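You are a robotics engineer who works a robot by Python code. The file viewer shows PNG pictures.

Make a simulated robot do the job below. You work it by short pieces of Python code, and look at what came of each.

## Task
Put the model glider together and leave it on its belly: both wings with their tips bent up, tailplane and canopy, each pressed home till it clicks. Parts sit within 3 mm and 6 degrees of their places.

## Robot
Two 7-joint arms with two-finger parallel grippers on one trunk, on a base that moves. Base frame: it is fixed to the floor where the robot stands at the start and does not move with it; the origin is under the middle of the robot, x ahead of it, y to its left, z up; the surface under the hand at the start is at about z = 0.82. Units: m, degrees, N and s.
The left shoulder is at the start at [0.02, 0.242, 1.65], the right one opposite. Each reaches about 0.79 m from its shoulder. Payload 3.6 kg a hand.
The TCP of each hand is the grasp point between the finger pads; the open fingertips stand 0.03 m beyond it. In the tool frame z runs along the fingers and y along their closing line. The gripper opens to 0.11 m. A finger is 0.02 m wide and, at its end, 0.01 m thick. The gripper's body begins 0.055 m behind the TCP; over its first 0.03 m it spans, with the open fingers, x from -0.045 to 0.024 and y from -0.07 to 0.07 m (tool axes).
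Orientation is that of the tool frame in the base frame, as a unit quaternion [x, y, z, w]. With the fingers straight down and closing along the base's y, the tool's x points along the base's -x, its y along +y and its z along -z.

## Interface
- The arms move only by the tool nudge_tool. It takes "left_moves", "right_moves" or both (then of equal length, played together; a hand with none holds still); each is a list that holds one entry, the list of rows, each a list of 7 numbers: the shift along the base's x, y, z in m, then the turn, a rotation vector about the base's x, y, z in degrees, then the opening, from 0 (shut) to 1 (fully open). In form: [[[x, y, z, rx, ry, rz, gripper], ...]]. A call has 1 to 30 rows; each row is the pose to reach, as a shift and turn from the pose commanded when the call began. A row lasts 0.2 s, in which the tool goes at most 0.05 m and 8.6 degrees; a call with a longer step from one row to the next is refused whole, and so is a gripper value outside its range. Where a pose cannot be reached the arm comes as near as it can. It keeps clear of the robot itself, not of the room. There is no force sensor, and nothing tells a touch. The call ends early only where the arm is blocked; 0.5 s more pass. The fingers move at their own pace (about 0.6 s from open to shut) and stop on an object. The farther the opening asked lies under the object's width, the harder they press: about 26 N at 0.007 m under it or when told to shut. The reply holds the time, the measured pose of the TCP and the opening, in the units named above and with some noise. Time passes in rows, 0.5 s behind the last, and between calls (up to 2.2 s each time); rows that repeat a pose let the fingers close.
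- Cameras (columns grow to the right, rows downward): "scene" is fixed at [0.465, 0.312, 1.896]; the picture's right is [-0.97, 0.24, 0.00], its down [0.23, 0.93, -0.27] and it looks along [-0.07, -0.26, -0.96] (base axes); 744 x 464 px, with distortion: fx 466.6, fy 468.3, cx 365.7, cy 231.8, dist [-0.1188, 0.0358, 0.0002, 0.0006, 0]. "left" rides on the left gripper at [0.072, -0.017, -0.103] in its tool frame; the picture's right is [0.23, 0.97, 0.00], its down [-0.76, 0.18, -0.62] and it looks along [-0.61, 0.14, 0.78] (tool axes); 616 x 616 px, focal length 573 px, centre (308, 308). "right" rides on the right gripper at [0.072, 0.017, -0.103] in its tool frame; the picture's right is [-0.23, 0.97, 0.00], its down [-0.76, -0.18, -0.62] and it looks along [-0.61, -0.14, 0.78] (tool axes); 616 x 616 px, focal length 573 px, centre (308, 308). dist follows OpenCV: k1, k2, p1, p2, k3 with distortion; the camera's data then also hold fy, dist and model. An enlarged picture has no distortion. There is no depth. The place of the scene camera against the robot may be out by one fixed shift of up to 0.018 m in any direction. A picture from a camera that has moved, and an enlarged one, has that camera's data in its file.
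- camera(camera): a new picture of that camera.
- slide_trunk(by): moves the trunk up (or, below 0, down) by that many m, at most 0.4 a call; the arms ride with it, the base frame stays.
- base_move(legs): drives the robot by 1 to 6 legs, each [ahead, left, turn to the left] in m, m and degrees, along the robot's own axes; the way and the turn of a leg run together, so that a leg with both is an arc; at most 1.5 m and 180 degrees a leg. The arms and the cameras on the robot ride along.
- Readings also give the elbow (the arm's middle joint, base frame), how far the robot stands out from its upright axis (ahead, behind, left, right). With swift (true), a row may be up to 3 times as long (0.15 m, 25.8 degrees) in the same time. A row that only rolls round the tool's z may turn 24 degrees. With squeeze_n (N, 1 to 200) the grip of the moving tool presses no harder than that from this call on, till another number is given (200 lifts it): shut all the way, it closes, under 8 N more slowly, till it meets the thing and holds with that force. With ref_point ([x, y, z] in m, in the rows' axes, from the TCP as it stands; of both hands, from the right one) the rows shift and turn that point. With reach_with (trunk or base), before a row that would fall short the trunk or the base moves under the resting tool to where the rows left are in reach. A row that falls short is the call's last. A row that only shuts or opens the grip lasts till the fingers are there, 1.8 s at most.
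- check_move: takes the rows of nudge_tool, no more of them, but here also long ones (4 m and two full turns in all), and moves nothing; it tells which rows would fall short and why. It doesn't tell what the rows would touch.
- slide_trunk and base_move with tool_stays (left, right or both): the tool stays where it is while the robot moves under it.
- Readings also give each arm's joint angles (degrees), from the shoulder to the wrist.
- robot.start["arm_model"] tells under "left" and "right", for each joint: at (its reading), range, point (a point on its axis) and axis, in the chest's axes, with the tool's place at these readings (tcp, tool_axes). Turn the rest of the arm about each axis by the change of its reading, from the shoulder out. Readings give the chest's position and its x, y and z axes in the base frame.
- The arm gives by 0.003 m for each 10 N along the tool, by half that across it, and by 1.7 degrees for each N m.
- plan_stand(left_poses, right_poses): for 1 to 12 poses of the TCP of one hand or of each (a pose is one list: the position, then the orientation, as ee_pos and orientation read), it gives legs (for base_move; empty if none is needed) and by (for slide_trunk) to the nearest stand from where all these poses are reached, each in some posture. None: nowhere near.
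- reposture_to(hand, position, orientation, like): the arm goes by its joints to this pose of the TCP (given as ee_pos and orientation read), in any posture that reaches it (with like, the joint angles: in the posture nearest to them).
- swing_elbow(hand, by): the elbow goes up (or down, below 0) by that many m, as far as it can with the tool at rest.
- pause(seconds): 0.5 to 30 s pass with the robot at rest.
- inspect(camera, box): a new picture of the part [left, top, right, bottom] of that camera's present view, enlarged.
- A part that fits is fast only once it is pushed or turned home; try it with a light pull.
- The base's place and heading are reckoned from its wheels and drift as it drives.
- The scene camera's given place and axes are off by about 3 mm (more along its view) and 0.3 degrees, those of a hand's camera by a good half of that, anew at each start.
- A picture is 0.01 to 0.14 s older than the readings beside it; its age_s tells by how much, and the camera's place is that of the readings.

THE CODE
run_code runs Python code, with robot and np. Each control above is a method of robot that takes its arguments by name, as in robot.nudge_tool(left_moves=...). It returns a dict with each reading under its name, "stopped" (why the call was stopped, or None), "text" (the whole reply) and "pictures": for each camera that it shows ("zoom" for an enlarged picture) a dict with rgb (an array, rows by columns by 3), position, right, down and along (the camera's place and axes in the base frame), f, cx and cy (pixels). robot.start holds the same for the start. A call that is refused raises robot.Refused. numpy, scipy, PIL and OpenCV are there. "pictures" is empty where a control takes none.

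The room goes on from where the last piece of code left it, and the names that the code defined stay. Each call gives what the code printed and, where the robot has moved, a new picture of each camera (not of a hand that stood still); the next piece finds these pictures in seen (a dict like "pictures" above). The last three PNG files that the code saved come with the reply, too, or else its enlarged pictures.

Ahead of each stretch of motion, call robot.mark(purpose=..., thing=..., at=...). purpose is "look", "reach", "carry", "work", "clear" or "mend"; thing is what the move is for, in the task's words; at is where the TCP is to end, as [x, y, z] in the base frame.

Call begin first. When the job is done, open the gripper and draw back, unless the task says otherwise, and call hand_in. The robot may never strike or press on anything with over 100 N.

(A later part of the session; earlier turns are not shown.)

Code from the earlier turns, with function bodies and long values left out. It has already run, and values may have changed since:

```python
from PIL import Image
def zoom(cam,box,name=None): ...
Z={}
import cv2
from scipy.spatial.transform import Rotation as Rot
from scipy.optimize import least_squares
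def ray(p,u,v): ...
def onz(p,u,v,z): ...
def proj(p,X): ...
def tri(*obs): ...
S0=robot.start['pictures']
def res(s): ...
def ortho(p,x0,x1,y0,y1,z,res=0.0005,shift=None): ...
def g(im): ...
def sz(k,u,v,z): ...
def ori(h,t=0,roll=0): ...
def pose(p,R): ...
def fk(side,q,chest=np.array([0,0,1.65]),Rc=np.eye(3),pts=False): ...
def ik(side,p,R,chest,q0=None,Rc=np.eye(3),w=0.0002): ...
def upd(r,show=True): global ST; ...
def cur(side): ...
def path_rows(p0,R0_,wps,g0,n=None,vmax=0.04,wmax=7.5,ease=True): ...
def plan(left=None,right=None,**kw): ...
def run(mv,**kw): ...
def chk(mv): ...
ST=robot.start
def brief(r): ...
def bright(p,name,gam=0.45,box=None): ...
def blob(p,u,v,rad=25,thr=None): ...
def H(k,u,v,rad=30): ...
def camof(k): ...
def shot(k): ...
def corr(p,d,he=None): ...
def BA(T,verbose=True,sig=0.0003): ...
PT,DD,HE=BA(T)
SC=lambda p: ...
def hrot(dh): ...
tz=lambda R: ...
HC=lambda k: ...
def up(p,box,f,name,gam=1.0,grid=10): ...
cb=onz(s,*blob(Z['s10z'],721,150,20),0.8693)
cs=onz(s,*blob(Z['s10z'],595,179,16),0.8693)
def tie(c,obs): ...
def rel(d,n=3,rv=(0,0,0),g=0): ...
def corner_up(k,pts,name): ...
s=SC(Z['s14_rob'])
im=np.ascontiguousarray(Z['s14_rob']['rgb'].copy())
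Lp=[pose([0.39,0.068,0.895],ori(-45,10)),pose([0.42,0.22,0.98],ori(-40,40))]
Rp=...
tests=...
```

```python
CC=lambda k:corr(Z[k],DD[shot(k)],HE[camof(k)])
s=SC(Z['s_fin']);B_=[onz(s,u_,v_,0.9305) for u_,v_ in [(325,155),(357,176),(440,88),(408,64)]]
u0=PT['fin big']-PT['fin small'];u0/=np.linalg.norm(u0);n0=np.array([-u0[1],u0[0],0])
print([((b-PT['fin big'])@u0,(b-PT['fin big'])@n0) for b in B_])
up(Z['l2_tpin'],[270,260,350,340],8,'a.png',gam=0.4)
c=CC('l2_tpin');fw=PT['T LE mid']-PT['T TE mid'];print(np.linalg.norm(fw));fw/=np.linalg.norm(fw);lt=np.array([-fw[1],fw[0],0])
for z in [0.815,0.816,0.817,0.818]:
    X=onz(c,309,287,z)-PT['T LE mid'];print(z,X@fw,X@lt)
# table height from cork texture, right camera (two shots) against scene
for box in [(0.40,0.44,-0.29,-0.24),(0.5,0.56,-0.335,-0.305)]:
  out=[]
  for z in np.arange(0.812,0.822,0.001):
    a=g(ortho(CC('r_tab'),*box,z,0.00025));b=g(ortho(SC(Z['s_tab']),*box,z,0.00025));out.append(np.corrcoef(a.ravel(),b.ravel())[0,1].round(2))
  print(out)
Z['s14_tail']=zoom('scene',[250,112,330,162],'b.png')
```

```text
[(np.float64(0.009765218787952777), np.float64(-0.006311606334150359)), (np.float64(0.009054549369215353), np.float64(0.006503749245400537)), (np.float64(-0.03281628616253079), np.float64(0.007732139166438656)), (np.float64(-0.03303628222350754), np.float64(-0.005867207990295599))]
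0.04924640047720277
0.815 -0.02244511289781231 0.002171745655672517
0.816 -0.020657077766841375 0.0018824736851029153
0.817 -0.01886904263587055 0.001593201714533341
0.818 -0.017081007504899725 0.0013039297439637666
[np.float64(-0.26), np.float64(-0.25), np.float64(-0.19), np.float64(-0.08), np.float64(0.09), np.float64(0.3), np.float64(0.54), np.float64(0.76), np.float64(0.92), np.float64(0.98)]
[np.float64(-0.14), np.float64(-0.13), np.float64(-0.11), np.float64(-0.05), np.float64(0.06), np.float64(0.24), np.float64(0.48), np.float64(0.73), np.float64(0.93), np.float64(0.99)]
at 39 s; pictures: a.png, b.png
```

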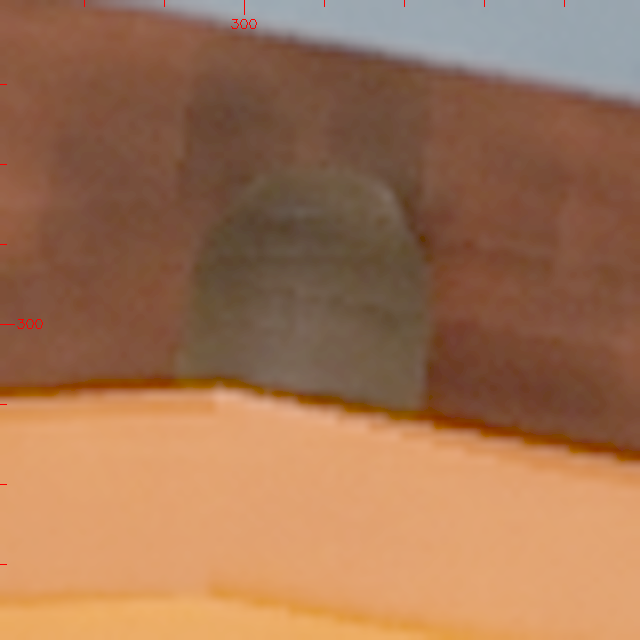

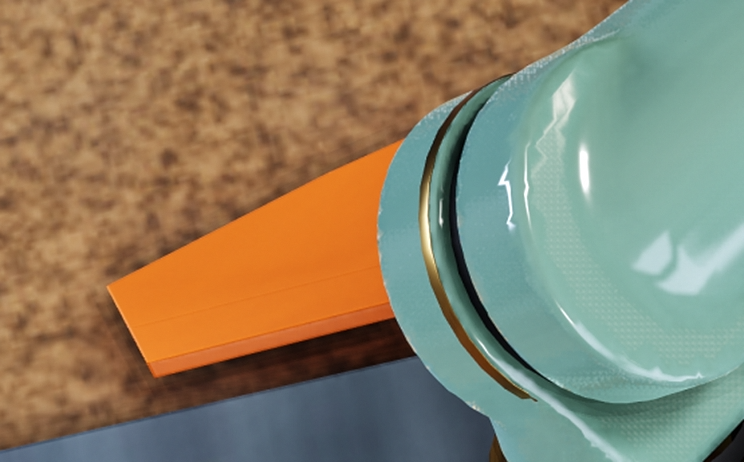

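```python
robot.mark(purpose='clear',thing='both wings',at=(cur('right')[0]+[0,-0.01,0.07]).tolist())
r=run({'left_moves':[[[0,-0.0015,0,0,0,0,0],[0,-0.0015,0,0,0,0,0.86],[0,-0.0015,0,0,0,0,0.86]]],'right_moves':[[[0,0.0015,0,0,0,0,0],[0,0.0015,0,0,0,0,0.86],[0,0.0015,0,0,0,0,0.86]]]})
GT=(PT['T LE mid']+PT['T TE mid'])/2;RT=ori(14.35,9);off=np.array([0,0.003,0]);TT=GT-0.0245*tz(RT)+off;print(GT,TT)
pl,Rl=cur('left');pr,Rr_=cur('right')
mv=plan(left=[(pl+[0,0,0.045],Rl,0.86),([0.47,0.175,0.985],ori(-72,42),1.0)],
        right=[(pr+[0,-0.005,0.05],Rr_,0.86),([0.495,-0.17,0.95],ori(50,17),0.75),(TT-0.06*tz(RT),RT,0.62)],vmax=0.035)
robot.mark(purpose='reach',thing='tailplane',at=TT.tolist())
if r['left_finger_gap']>0.088 and r['right_finger_gap']>0.088 and chk(mv): r=run(mv)
Z['r15']=zoom('right',[0,0,616,616]);Z['s15']=zoom('scene',[250,170,430,340],'a.png')
```

```text
t 39.5 stopped None ["left joints allow a turn about the tool's z of: [130.0, -220.0]", "right joints allow a turn about the tool's z of: [210.0, -130.0]"]
left [0.4594 0.1839 0.8775] h,t,roll [-90.6  28.    0.3] gap 0.095 q [33.3, 16.7, -44.1, 70.3, 81.5, -83.8, -39.5] elb [0.2087, 0.4112, 1.0976]
right [ 0.4582 -0.0436  0.8786] h,t,roll [89.4 28.   0.3] gap 0.0948 q [32.5, 24.2, -43.4, 72.5, 87.6, -83.8, -42.8] elb [0.2006, -0.2533, 1.1062]
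chest [0.0155, 0.0986, 1.348] base [0.0031, 0.0995, -0.0] out [0.522, 0.284, 0.39, 0.43]
[ 0.5192 -0.2582  0.8323] [ 0.5155 -0.2561  0.8565]
CHECK 13 every row is in reach
t 42.9 stopped None ["left joints allow a turn about the tool's z of: [150.0, -190.0]", "right joints allow a turn about the tool's z of: [150.0, -200.0]"]
left [0.4705 0.1741 0.9859] h,t,roll [-72.4  41.6   0.1] gap 0.109 q [28.7, 22.8, -36.0, 93.2, 82.2, -80.8, -16.7] elb [0.1888, 0.4449, 1.0936]
right [ 0.5081 -0.2592  0.9154] h,t,roll [14.2  8.9 -0.1] gap 0.0686 q [36.6, 37.9, -38.1, 71.5, 75.2, -90.9, 28.2] elb [0.1943, -0.3179, 1.1465]
chest [0.0154, 0.0985, 1.3482] base [0.0031, 0.0995, -0.0] out [0.546, 0.284, 0.422, 0.495]
at 43 s; pictures: scene, right, left, a.png
```

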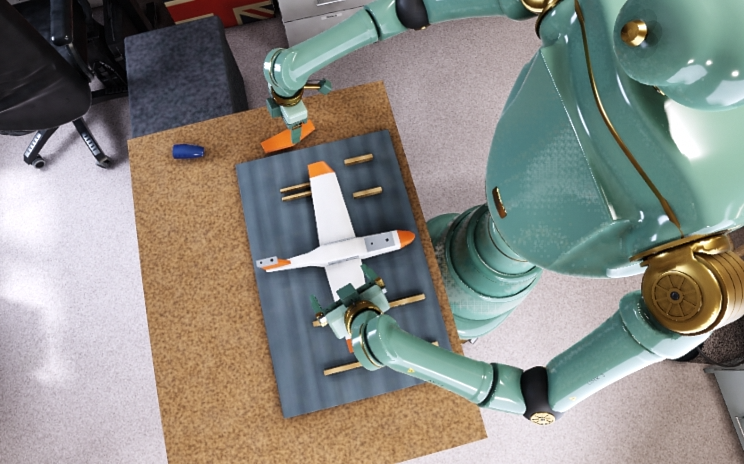

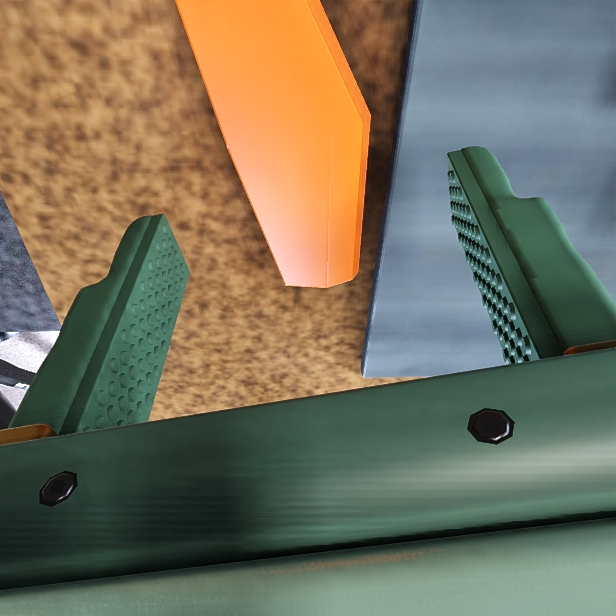

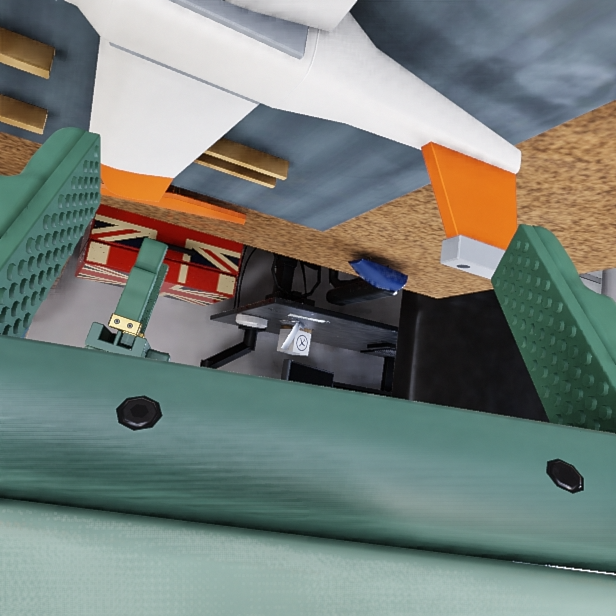

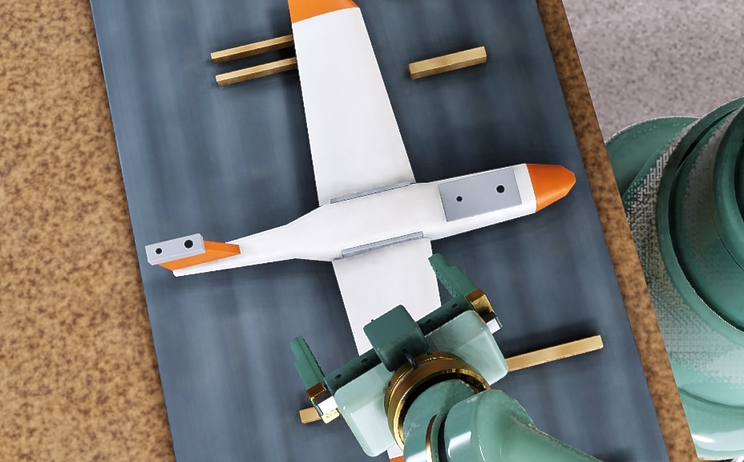

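```python
Z['r15z']=zoom('right',[130,60,490,420],'a.png')
def camtool(side):
    sg=1 if side=='right' else -1
    p=S0[side];R=Rot.from_quat(robot.start[side+'_orientation']).as_matrix()
    return p
# nominal camera in the tool frame
def nominal(side,p):
    sg=1 if side=='right' else -1
    al=np.array([-0.6068,-0.1415*sg,0.7822]);al/=np.linalg.norm(al)
    rt=np.array([-0.227*sg,0.974,0.0]);rt-=al*(rt@al);rt/=np.linalg.norm(rt)
    q=dict(p);q['position']=np.array([0.072,0.017*sg,-0.103]);q['right']=rt;q['along']=al;q['down']=np.cross(al,rt);return q
n=corr(nominal('right',Z['r15z']),np.zeros(6),HE['right']);gp=ST['right_finger_gap']
print(proj(n,np.array([[sx*0.01,sy*gp/2,0.03] for sy in(-1,1) for sx in (1,-1)])))
print(proj(HC('r15z'),np.array([PT[k]+off for k in ['T LE mid','T TE mid','T LE far','T TE far']])))
```

```text
[[ 59.9283 244.6466]
 [106.2739 351.5685]
 [517.9703 146.4593]
 [530.0852 268.2887]]
[[430.8116  88.509 ]
 [184.8415 144.3411]
 [405.3007 357.4618]
 [281.0403 381.757 ]]
at 43 s; pictures: a.png
```

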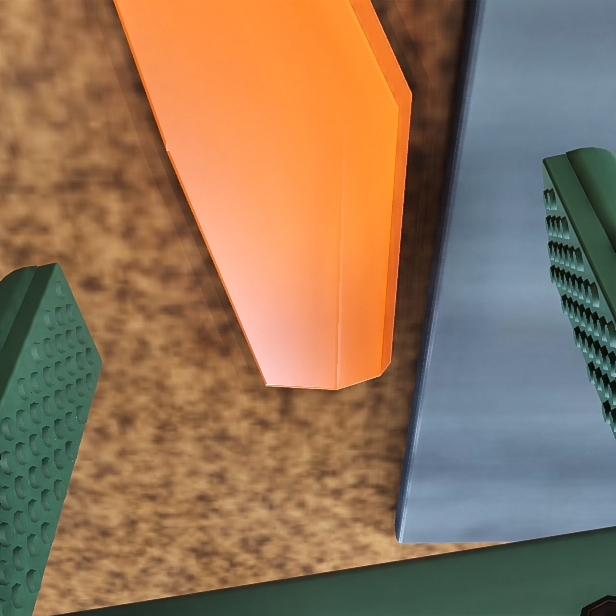

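```python
c=HC('r15z');p,R=cur('right');M=R.as_matrix()
obsF={(1,-1):(55,264),(-1,-1):(102,364),(1,1):(543,160),(-1,1):(548,269)}
def fF(x):
    return np.concatenate([proj(c,p+M@(np.array([sx*x[4],sy*x[3],0.03])+x[:3]))[0]-uv for (sx,sy),uv in obsF.items()]+[[x[2]/0.0005]])
sF=least_squares(fF,[0,0,0,gp/2,0.01],x_scale=0.001);print('finger',sF.x*1000,sF.fun.round(1))
obsT={'T LE mid':(412,94),'T TE mid':(167,152),'T LE far':(389,368),'T TE far':(266,385)}
sT=least_squares(lambda x:np.concatenate([proj(c,PT[k]+x)[0]-uv for k,uv in obsT.items()]+[[x[2]/0.0007]]),np.zeros(3),x_scale=0.001);print('tail',sT.x*1000,sT.fun.round(1))
tip=p+M@(np.array([0,0,0.03])+sF.x[:3]);goal=GT+sT.x+0.0055*tz(RT);print(tip,goal,goal-tip, 'TCP end',p+goal-tip)
```

```text
finger [-1.4859  0.5183  0.     36.9086  9.3763] [ 1.5 -1.4 -2.6 -3.6 -1.6  0.8  2.7  3.9  0. ]
tail [ 1.057  -0.6989  0.9302] [-0.5  2.  -0.7 -0.5  1.2 -4.7  0.3  2.5  1.3]
[ 0.5139 -0.2572  0.886 ] [ 0.5211 -0.2586  0.8278] [ 0.0072 -0.0014 -0.0581] TCP end [ 0.5153 -0.2606  0.8573]
at 43 s; pictures: none, as the robot has not moved
```

```python
D=goal-tip
rows=[[*(D*[a,b,c_]),0,0,0,g_] for a,b,c_,g_ in [(0.4,0.7,0.2,0.6),(0.8,1,0.55,0.57),(1,1,0.85,0.56),(1,1,1,0.56)]]
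rows=[[float(v) for v in x] for x in rows]
robot.mark(purpose='reach',thing='tailplane',at=(p+D).tolist())
r=run({'right_moves':[rows]})
Z['r16z']=zoom('right',[130,60,490,420],'a.png');Z['l16']=zoom('left',[100,140,260,300],'b.png')
```

```text
t 44.0 stopped None ["right joints allow a turn about the tool's z of: [220.0, -190.0]"]
left [0.4693 0.1743 0.9861] h,t,roll [-72.3  41.5   0.2] gap 0.109 q [28.7, 22.8, -36.0, 93.1, 82.2, -80.8, -16.7] elb [0.1888, 0.4449, 1.0936]
right [ 0.5161 -0.2594  0.8594] h,t,roll [14.3  8.9  0.3] gap 0.0622 q [37.7, 31.6, -39.0, 56.1, 69.5, -79.6, 17.0] elb [0.2123, -0.2904, 1.1373]
chest [0.0144, 0.1, 1.3474] base [0.0031, 0.0995, -0.1] out [0.553, 0.284, 0.423, 0.464]
at 44 s; pictures: scene, right, a.png, b.png
```

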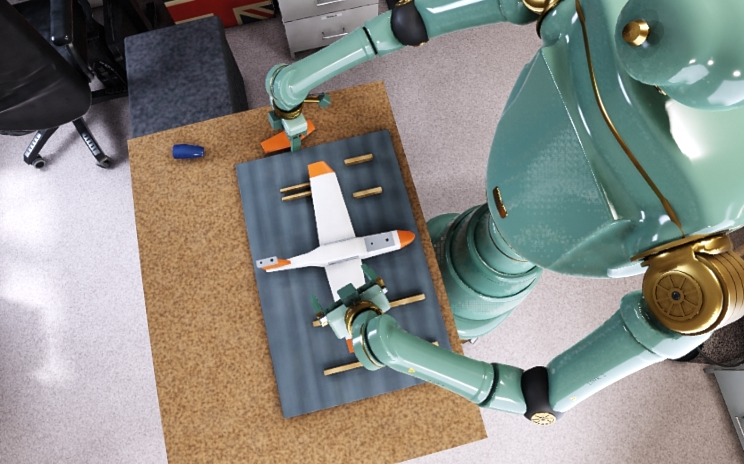

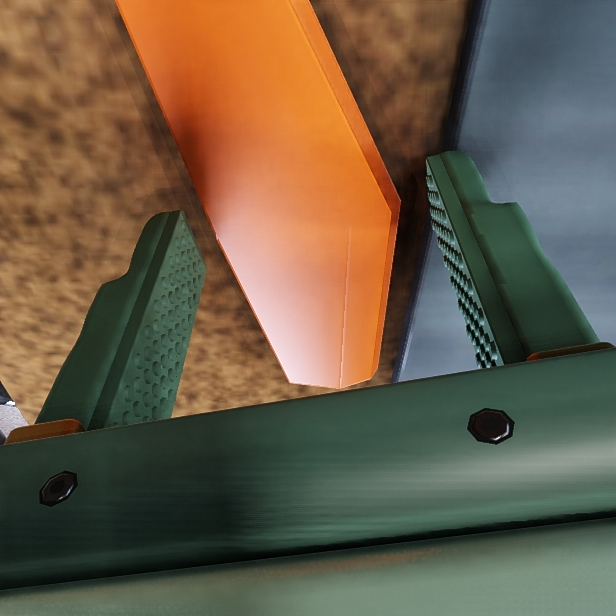

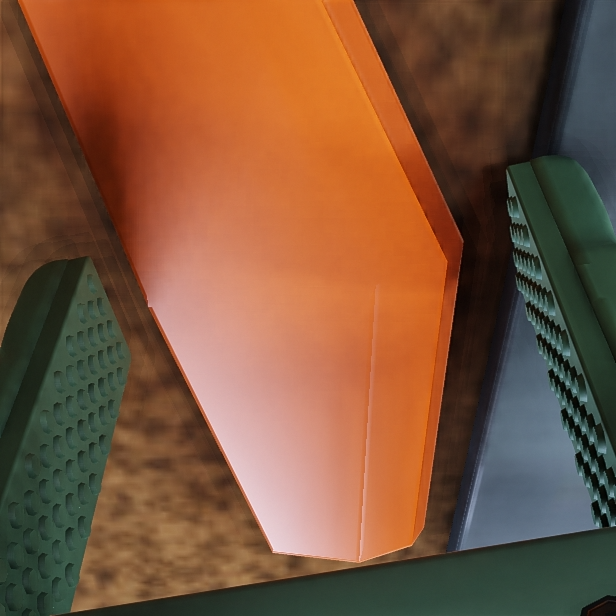

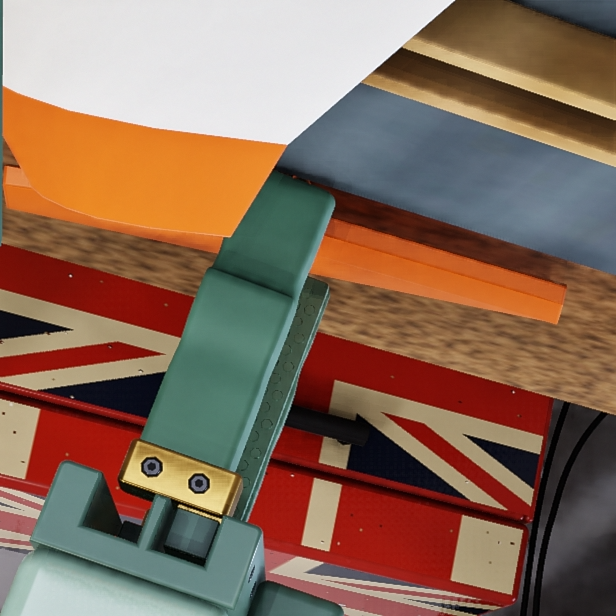

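```python
def pnp(c,model,obs,prior_rot=0.02):
    ctr=np.mean([model[k] for k in obs],0)
    def tf(x,X): return Rot.from_rotvec(x[3:]).apply(X-ctr)+ctr+x[:3]
    s_=least_squares(lambda x:np.concatenate([(proj(c,tf(x,model[k]))[0]-uv)/1.0 for k,uv in obs.items()]+[x[3:]/prior_rot]),np.zeros(6),x_scale=0.001)
    print('pnp',s_.x[:3]*1000,np.degrees(s_.x[3:]),s_.fun.round(1));return lambda X:tf(s_.x,X)
c=HC('r16z');p,R=cur('right');M=R.as_matrix();gp=ST['right_finger_gap']
obsF={(1,-1):(89,257),(-1,-1):(131,358),(1,1):(507,167),(-1,1):(512,275)}
sF=least_squares(fF,[0,0,0,gp/2,0.01],x_scale=0.001);print('finger',sF.x*1000,sF.fun.round(1))
tf=pnp(c,PT,{'T LE mid':(463,242),'T TE mid':(149,305),'T LE far':(424,531),'T TE far':(273,552)},0.003)
for k in ['T LE mid','T TE mid']:print(k,(M.T@(tf(PT[k])-p)-sF.x[:3])*1000)
```

```text
finger [ 0.7278 -0.9209 -0.     31.5473  9.3036] [ 0.1 -1.  -1.1 -4.  -3.   1.2  4.2  3.5 -0. ]
pnp [ 0.7041 -1.4353 -0.5144] [ 0.2315 -0.1557 -0.1069] [ 0.9 -0.1 -0.6  1.2 -0.4 -3.  -0.   1.6  1.3 -0.9 -0.6]
T LE mid [-0.0846 24.3523 28.0711]
T TE mid [  0.0206 -24.8929  27.7509]
at 44 s; pictures: none, as the robot has not moved
```

```python
Z['s16c']=zoom('scene',[215,145,285,189]);up(Z['s16c'],[170,150,290,250],6,'a.png');up(Z['r15z'],[370,500,450,570],8,'b.png');up(Z['l16'],[240,150,400,330],5,'c.png',gam=0.7)
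```

```text
at 44 s; pictures: a.png, b.png, c.png
```

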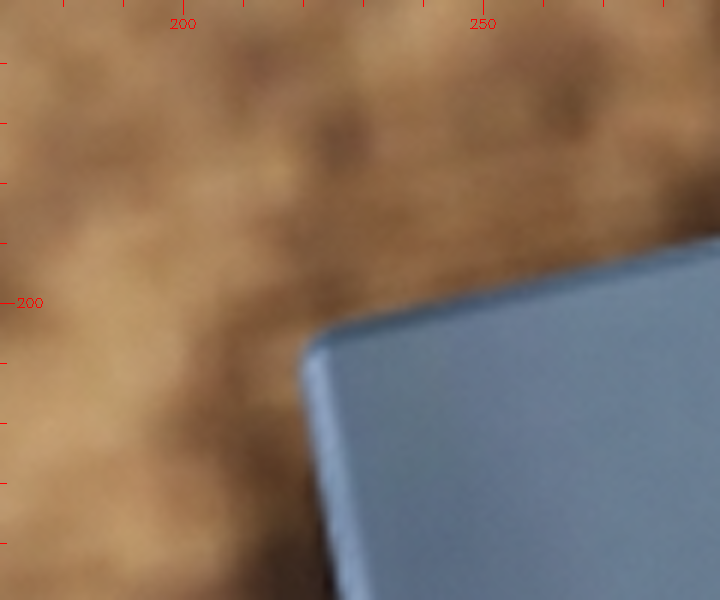

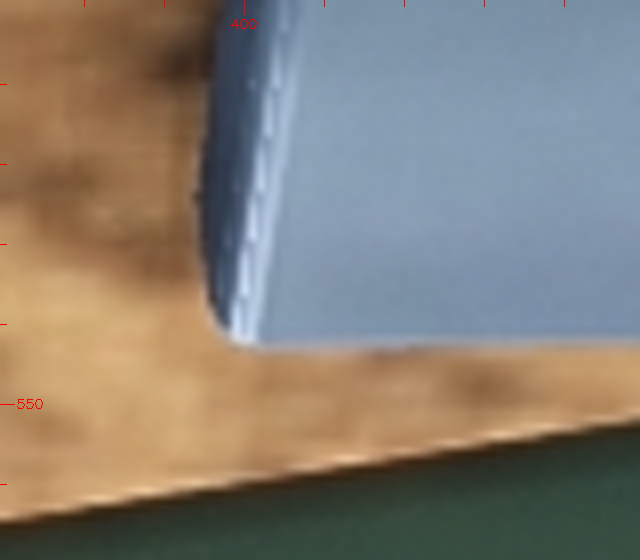

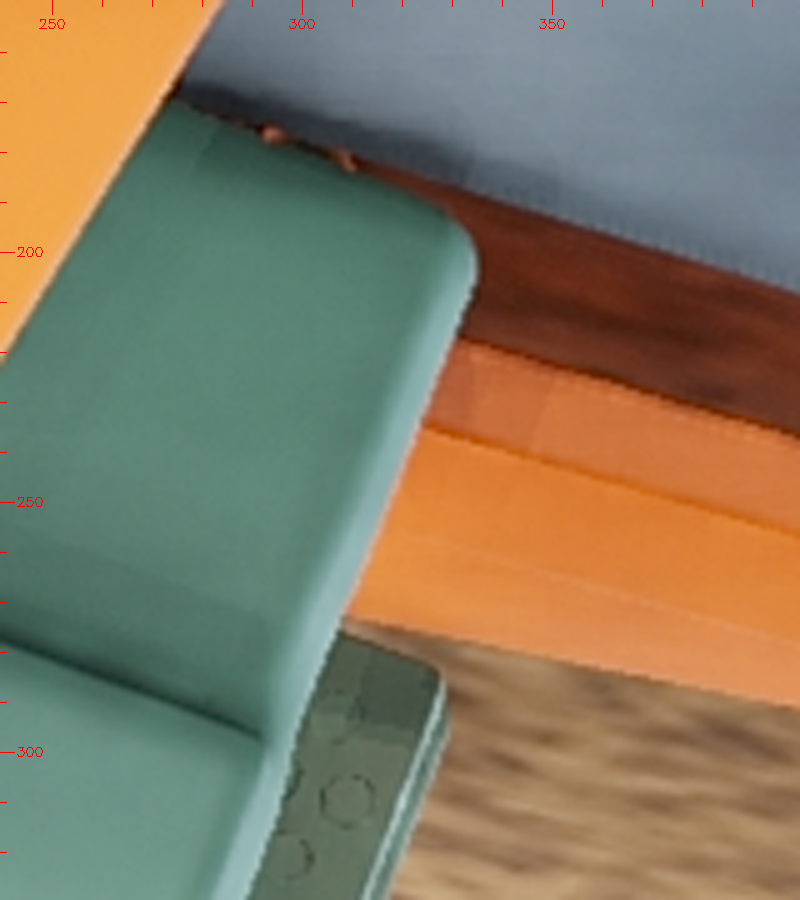

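```python
c15=tie(HC('r15z'),[(PT[k],uv) for k,uv in obsT.items()])
print(tri((c15,401,542),(SC(Z['s16c']),223,207)))
c16=tie(HC('r16z'),[(PT[k],uv) for k,uv in {'T LE mid':(463,242),'T TE mid':(149,305),'T LE far':(424,531),'T TE far':(273,552)}.items()])
print(tri((CC('l2_fus'),552,431),(SC(Z['s16c']),222,206)))
```

```text
tie [-0.3239  1.3046 -0.73  ] [-0.346   0.1801  0.2061] [ 0.0512  0.4562 -0.1202 -0.3287  0.1973 -0.8657 -0.1236  0.7291]
(array([ 0.6644, -0.2215,  0.8278]), array([0.0008, 0.0008]))
tie [-0.2454  2.2775  1.1485] [-0.5444  0.2304  0.1216] [ 0.1537  0.0539 -0.0676  0.0717 -0.073  -0.464  -0.0097  0.3398]
(array([ 0.6655, -0.2225,  0.8276]), array([0.0005, 0.0005]))
at 44 s; pictures: none, as the robot has not moved
```

```python
robot.mark(purpose='reach',thing='tailplane',at=(p+[0,0,-0.003]).tolist())
r=run({'right_moves':[[[0,0,0,0,0,0,0.475],[0,0,-0.001,0,0,0,0.475],[0,0,-0.003,0,0,0,0.475],[0,0,-0.003,0,0,0,0.475],[0,0,-0.003,0,0,0,0]]]})
Z['r17z']=zoom('right',[130,60,490,420],'a.png');Z['l17']=zoom('left',[100,140,260,300]);up(Z['l17'],[240,150,400,330],5,'c.png',gam=0.7)
```

```text
t 46.1 stopped None ["right joints allow a turn about the tool's z of: [220.0, -190.0]"]
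left [0.469  0.176  0.9857] h,t,roll [-72.5  41.6   0.3] gap 0.109 q [28.7, 22.8, -36.0, 93.1, 82.2, -80.8, -16.7] elb [0.1888, 0.4449, 1.0936]
right [ 0.5133 -0.2552  0.8586] h,t,roll [14.2  9.2  1.4] gap 0.0485 q [37.4, 31.5, -38.6, 56.1, 70.6, -79.4, 16.3] elb [0.214, -0.2903, 1.1329]
chest [0.0143, 0.1013, 1.3477] base [0.0031, 0.0995, -0.0] out [0.552, 0.284, 0.423, 0.463]
at 46 s; pictures: scene, right, a.png, c.png
```

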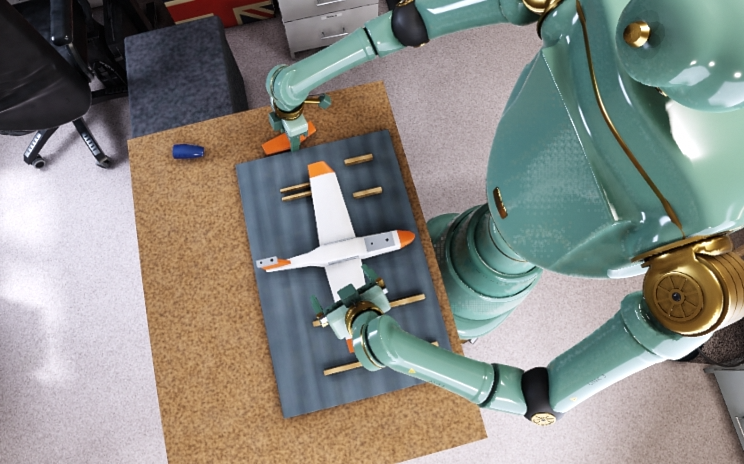

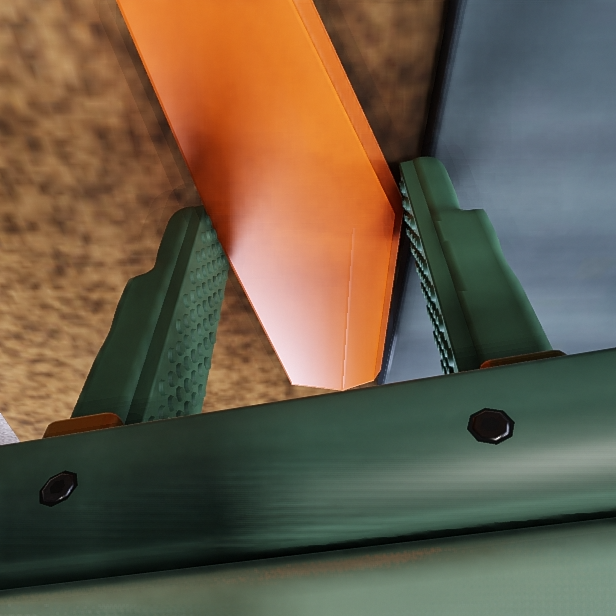

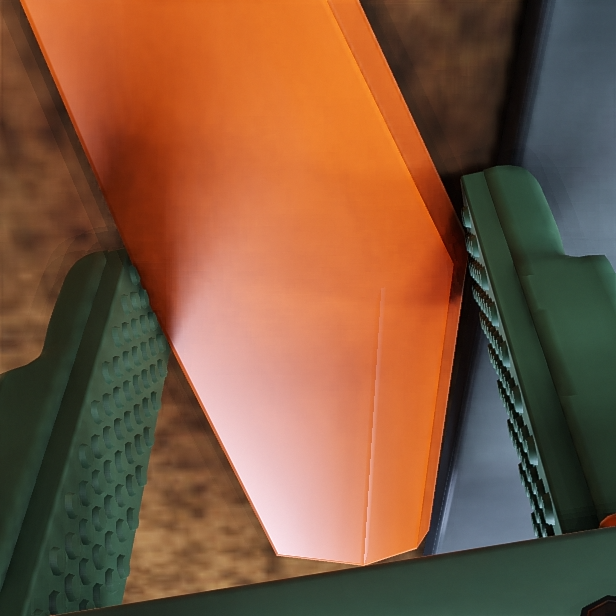

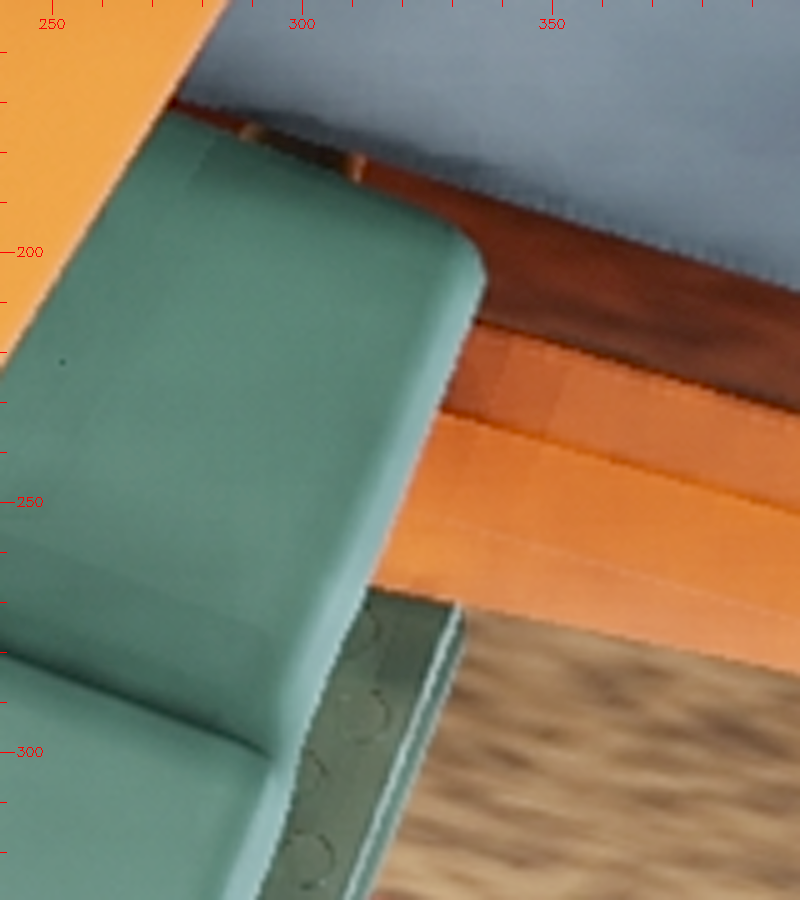

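```python
c=HC('r17z');p,R=cur('right');M=R.as_matrix();gp=ST['right_finger_gap']
tf=pnp(c,PT,{'T LE mid':(468,250),'T LE far':(428,534),'T TE far':(277,555)},0.01)
for k in ['T LE mid','T TE mid']:print(k,(M.T@(tf(PT[k])-p)-sF.x[:3])*1000)
pk=TT.copy();pk[:2]=[0.5153,-0.2606]
rows=[[0,0,0.004,0,0,0,0],[0,0,0.015,0,0,0,0],[0.0,0.003,0.04,0,0,0,0],[0.0,0.01,0.075,0,0,0,0],[0.0,0.02,0.105,0,0,0,0],[0.0,0.03,0.122,0,0,0,0]]
robot.mark(purpose='carry',thing='tailplane',at=[0.617,0.066,0.96])
mv={'right_moves':[rows]}
if chk(mv): r=run(mv)
Z['r18z']=zoom('right',[130,60,490,420],'a.png')
```

```text
pnp [0.4275 5.2262 0.4161] [1.4595 0.0469 0.1365] [ 0.4  0.1 -0.9 -2.2  0.3  2.1  2.5  0.1  0.2]
T LE mid [-3.1568 25.4251 27.0302]
T TE mid [ -3.1686 -23.8209  26.8333]
CHECK 6 every row is in reach
t 47.8 stopped None ["right joints allow a turn about the tool's z of: [130.0, -210.0]"]
left [0.4694 0.1745 0.9853] h,t,roll [-72.5  41.6   0.1] gap 0.109 q [28.7, 22.8, -36.0, 93.1, 82.2, -80.8, -16.7] elb [0.1888, 0.4449, 1.0936]
right [ 0.5163 -0.2302  0.9763] h,t,roll [14.4  8.9  0. ] gap 0.0487 q [40.4, 38.9, -38.0, 80.5, 81.6, -103.2, 39.7] elb [0.2113, -0.3237, 1.1632]
chest [0.0155, 0.0992, 1.3489] base [0.0031, 0.0995, -0.0] out [0.553, 0.284, 0.422, 0.5]
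at 48 s; pictures: scene, right, a.png
```

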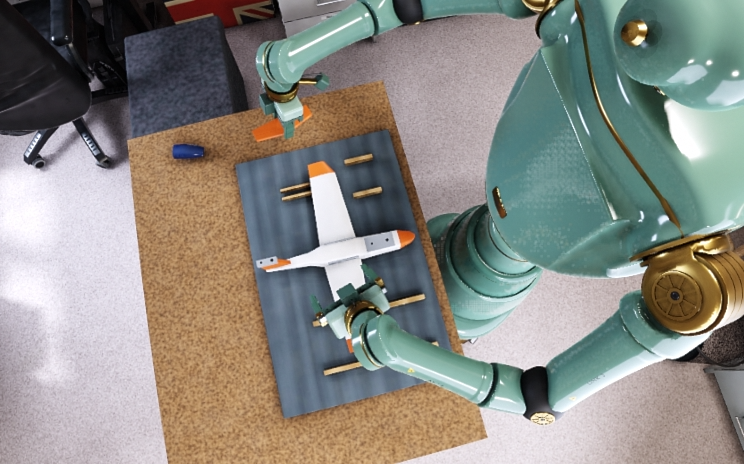

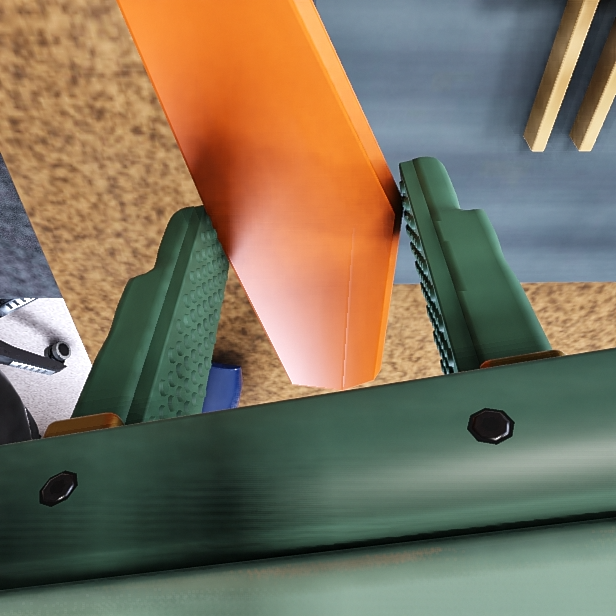

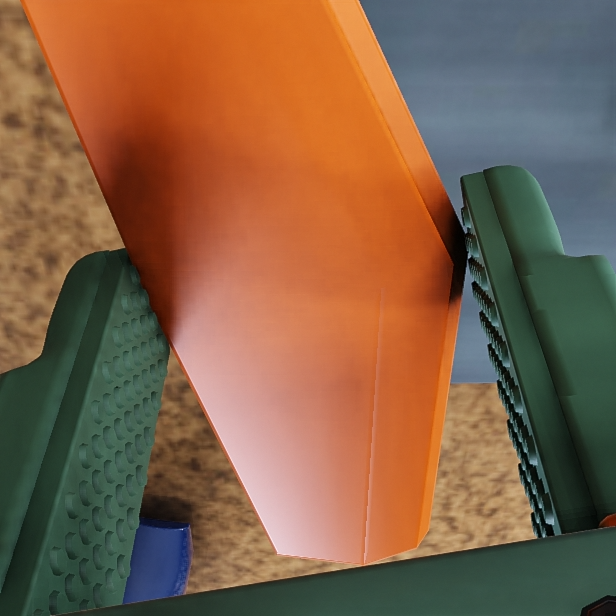

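```python
robot.mark(purpose='carry',thing='tailplane',at=[0.617,0.066,0.96])
r=upd(robot.base_move(legs=[[-0.029,-0.1175,28]]),False);brief(r)
```

```text
t 49.6 stopped None []
left [0.3761 0.2743 0.9862] h,t,roll [-43.8  41.8   0.1] gap 0.109 q [28.7, 22.8, -36.0, 93.2, 82.2, -80.8, -16.7] elb [-0.0026, 0.3734, 1.0915]
right [ 0.6092 -0.0604  0.9765] h,t,roll [42.9  8.9  0.1] gap 0.0487 q [40.4, 38.8, -38.0, 80.5, 81.5, -103.1, 39.6] elb [0.3861, -0.2877, 1.1606]
chest [0.0127, -0.0098, 1.3478] base [-0.0013, -0.0197, 28.5] out [0.554, 0.299, 0.423, 0.499]
at 50 s; pictures: scene, right, left
```

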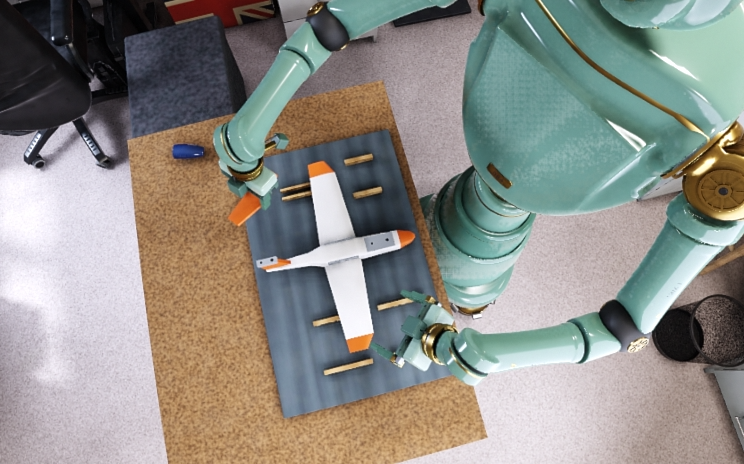

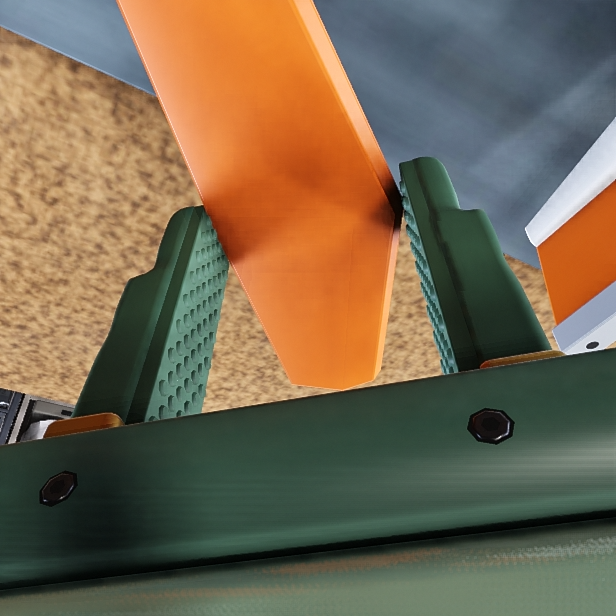

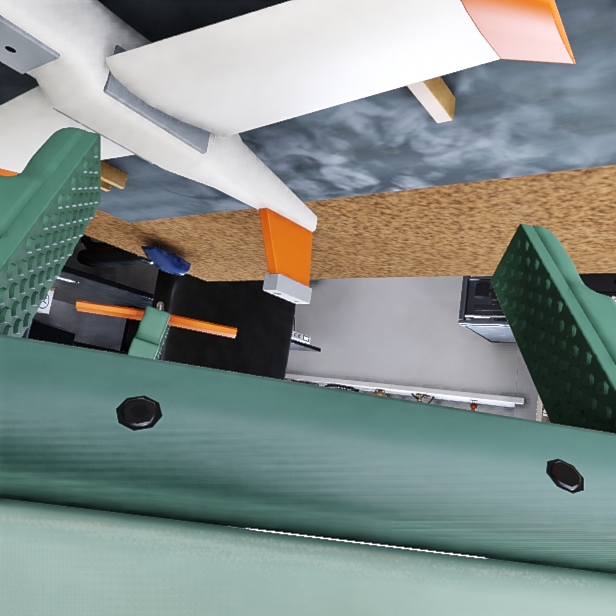

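```python
Z['l19_t']=zoom('left',[65,225,325,400],'a.png');Z['s19']=zoom('scene',[215,185,335,285],'b.png');Z['l19_fin']=zoom('left',[235,225,340,330],'c.png')
Z['l19_all']=zoom('left',[0,0,616,616]);Z['s19_nose']=zoom('scene',[340,215,430,271]);Z['s19_fin']=zoom('scene',[235,240,305,284])
```

```text
at 50 s; pictures: a.png, b.png, c.png
```

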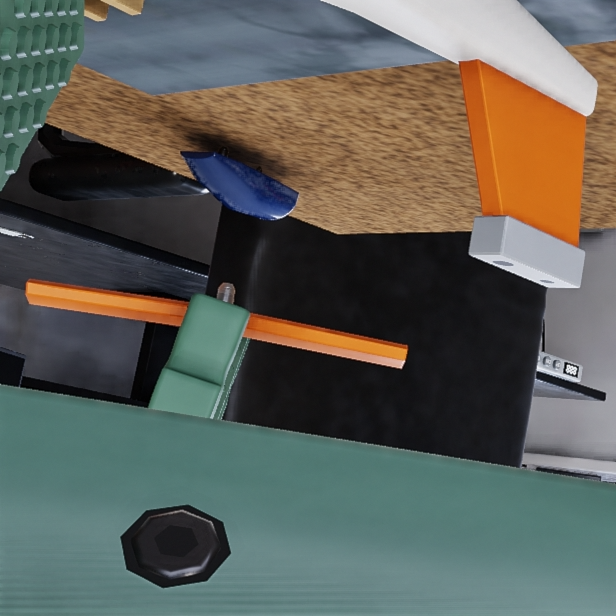

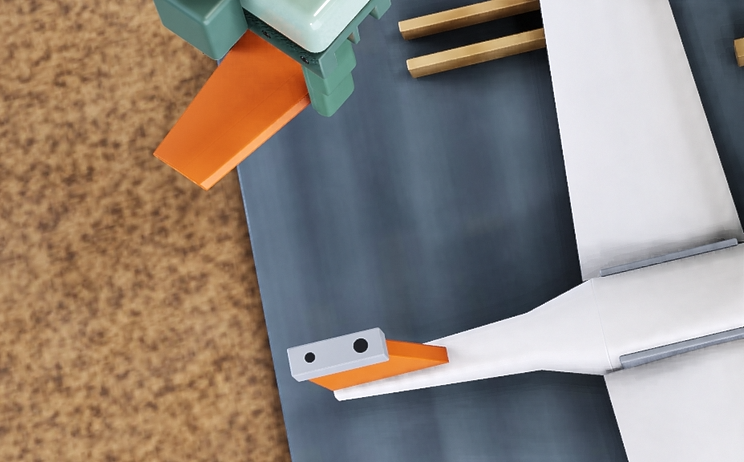

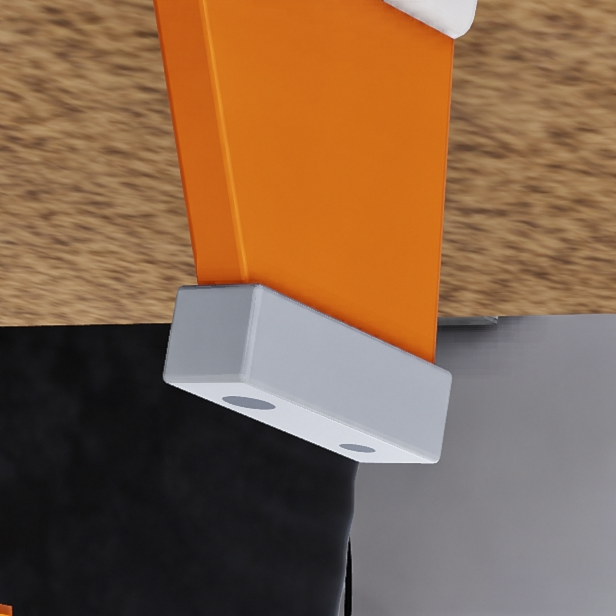

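```python
sf=SC(Z['s19']);fb=onz(sf,*blob(Z['s19'],361,345,13),0.9305);fs=onz(sf,*blob(Z['s19'],310,357,10),0.9305)
Image.fromarray(Z['s19_nose']['rgb']).save('a.png')
sn=SC(Z['s19_nose']);uvs=proj(sn,np.array([cs,cb]));cs=onz(sn,*blob(Z['s19_nose'],*uvs[0],18),0.8693);cb=onz(sn,*blob(Z['s19_nose'],*uvs[1],22),0.8693)
print(fb,fs,cs,cb,np.linalg.norm(fb-fs),np.degrees(np.arctan2(*(cb-fs)[[1,0]])))
def to_zoom(full,z,uv): # pixel of one picture of a camera -> pixel of another from the same place
    return ((uv[0]-full['cx'])/full['f']*z['f']+z['cx'],(uv[1]-full['cy'])/full['f']*z['f']+z['cy'])
zt=Z['l19_t']
obs=[(fb,to_zoom(Z['l19_fin'],zt,(249,402))),(fs,to_zoom(Z['l19_fin'],zt,(357,448))),(cs,to_zoom(Z['l19_all'],zt,blob(Z['l19_all'],10,48,9)))]
def tie2(c,obs,st=0.006,sr=0.005):
    def f(x):
        q=corr(c,x);o=[(proj(q,X)[0]-uv)/q['f']*np.linalg.norm(X-q['position'])/0.00015 for X,uv in obs]
        return np.r_[np.concatenate(o),x[:3]/[st,st,0.0015],x[3:]/[0.003,0.003,sr]]
    s_=least_squares(f,np.zeros(6),x_scale=0.001);print('tie',s_.x[:3]*1000,np.degrees(s_.x[3:]),s_.fun[:2*len(obs)]*0.15);return s_.x
dl=tie2(HC('l19_t'),obs,sr=0.01);cl=corr(HC('l19_t'),dl)
up(zt,[10,260,430,390],3,'b.png')
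print(tri((cl,406,346),(sf,207,189)))
```

```text
[0.6049 0.0668 0.9305] [0.6288 0.0667 0.9305] [0.3845 0.0674 0.8693] [0.3485 0.0675 0.8693] 0.023900057064583664 179.83612951414213
tie [ 5.1782 -5.2814  0.4727] [ 0.002  -0.2097 -1.265 ] [-0.0874  0.095   0.0495 -0.0601  0.0301 -0.0245]
(array([ 0.6573, -0.0183,  0.9496]), array([0.0002, 0.0002]))
at 50 s; pictures: a.png, b.png
```

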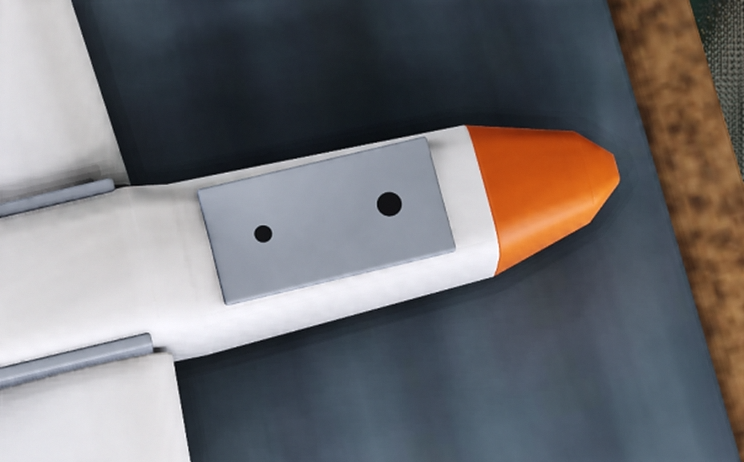

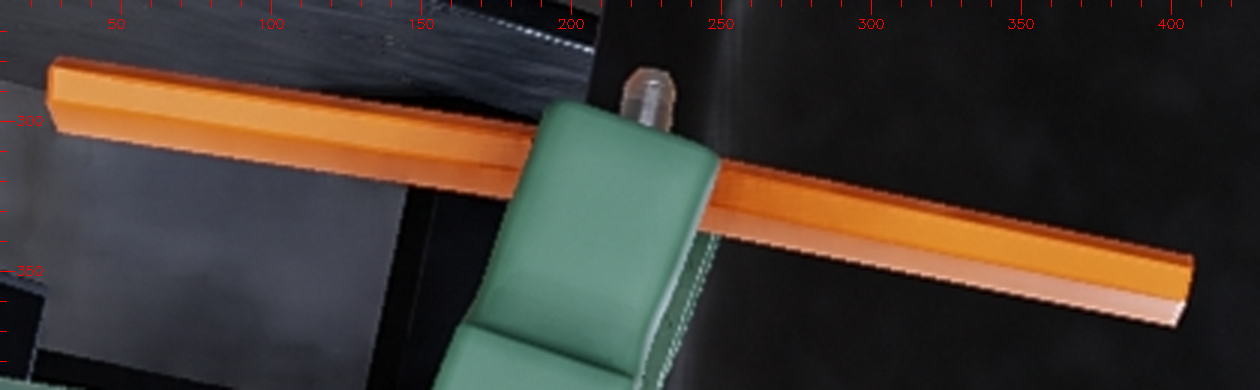

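```python
fw=PT['T LE mid']-PT['T TE mid'];fw[2]=0;fw/=np.linalg.norm(fw);Mt=np.c_[fw,[-fw[1],fw[0],0],[0,0,1]]
TM={k:Mt.T@(PT[k]-GT) for k in PT if k.startswith('T ')};print({k:(v*1000).round(1) for k,v in TM.items()})
TM={'LE mid':[0.0246,0,0],'TE mid':[-0.0246,0,0],'LE far':[0.0088,-0.0695,0],'TE far':[-0.0224,-0.0695,0],'LE near':[0.0088,0.0695,0],'TE near':[-0.0224,0.0695,0],'pinF':[0.0123,0,-0.0112],'pinR':[-0.0117,0,-0.0112]}
TM={k:np.array(v) for k,v in TM.items()}
def fit(model,obs,p0,R0_,pr=(0.005,0.03)):
    def f(x):
        Rm=Rot.from_rotvec(x[3:])*R0_;o=[]
        for c_,k,uv in obs:
            X=p0+x[:3]+Rm.apply(model[k]);o+=list((proj(c_,X)[0]-uv)/c_['f']*np.linalg.norm(X-c_['position'])/0.00025)
        return np.r_[o,x[:3]/pr[0],x[3:]/pr[1]]
    s_=least_squares(f,np.zeros(6),x_scale=0.001);Rm=Rot.from_rotvec(s_.x[3:])*R0_
    print('fit',p0+s_.x[:3],'yaw,pitch,roll',Rm.as_euler('ZYX',degrees=True).round(2),(s_.fun[:2*len(obs)]*0.25).round(2));return p0+s_.x[:3],Rm
Rw=Rot.from_euler('z',np.degrees(dl[5]),degrees=True);camr=HC('l19_t')['position']
W=lambda X:Rw.apply(X-camr)+camr+dl[:3]
p,R=cur('right');p0=W(p+0.027*tz(R));print(p0)
pt,Rt=fit(TM,[(sf,'TE far',(154,153)),(sf,'LE far',(207,189)),(cl,'LE far',(407,348)),(cl,'LE near',(27,283)),(cl,'pinF',(226.5,283.5))],p0,Rot.from_euler('z',131.6,degrees=True))
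```

```text
{'T TE near': array([-22.4,  69.8,   1.4]), 'T LE near': array([ 8.4, 69.7,  0.7]), 'T LE mid': array([24.6,  0. , -0.1]), 'T TE mid': array([-24.6,   0. ,   0.1]), 'T LE far': array([  9.3, -69.3,  -0.2]), 'T TE far': array([-22.1, -69.5,  -0. ])}
[ 0.6084 -0.0701  0.9503]
fit [ 0.6116 -0.0712  0.9505] yaw,pitch,roll [132.12   0.63   0.32] [ 0.17 -0.15  0.11 -0.09 -0.17 -0.31  0.18 -0.17  0.32  0.58]
at 50 s; pictures: none, as the robot has not moved
```

```python
def goal_tcp(side,pt,Rt,pg,Rg):
    """object at world pose (pt,Rt) is to go to (pg,Rg); gives the TCP goal in the robot's frame"""
    p,R=cur(side);dR=Rg*Rt.inv();pw=W(p);pn=pg+dR.apply(pw-pt)
    return p+Rw.inv().apply(pn-pw),(Rw.inv()*dR*Rw)*R
yawF=np.degrees(np.arctan2(*(cb-fs)[[1,0]]));Rg=Rot.from_euler('z',yawF,degrees=True)
pg=fb-Rg.apply(TM['pinF'])+[0,0,0.005];print(pg)
pn,Rn=goal_tcp('right',pt,Rt,pg,Rg);print(pn)
p,R=cur('right');Rm=Rot.from_rotvec((Rn*R.inv()).as_rotvec()*0.85)*R
mv=plan(right=[(p+(pn-p)*0.85+[0,0,0.01],Rm,0),(pn,Rn,0)],vmax=0.025,wmax=6.5)
robot.mark(purpose='carry',thing='tailplane',at=pn.tolist())
if chk(mv): r=run(mv)
Z['l20']=zoom('left',[235,245,340,350],'a.png');Z['s20']=zoom('scene',[215,215,325,300],'b.png');Z['l20w']=zoom('left',[170,220,410,400],'c.png')
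```

```text
[0.6172 0.0667 0.9467]
[0.6155 0.0736 0.9727]
CHECK 9 every row is in reach
t 51.8 stopped None ["right joints allow a turn about the tool's z of: [190.0, -150.0]"]
left [0.3766 0.272  0.9852] h,t,roll [-43.8  41.6   0.2] gap 0.109 q [28.7, 22.8, -36.0, 93.1, 82.2, -80.8, -16.7] elb [-0.0026, 0.3756, 1.0932]
right [0.6161 0.0722 0.9728] h,t,roll [90.6  9.5  0.7] gap 0.0487 q [56.2, 17.3, -43.8, 49.8, 81.2, -99.8, -13.7] elb [0.4082, -0.1541, 1.185]
chest [0.0137, -0.0107, 1.3484] base [-0.0014, -0.0195, 28.4] out [0.642, 0.299, 0.422, 0.391]
at 52 s; pictures: scene, right, a.png, b.png, c.png
```

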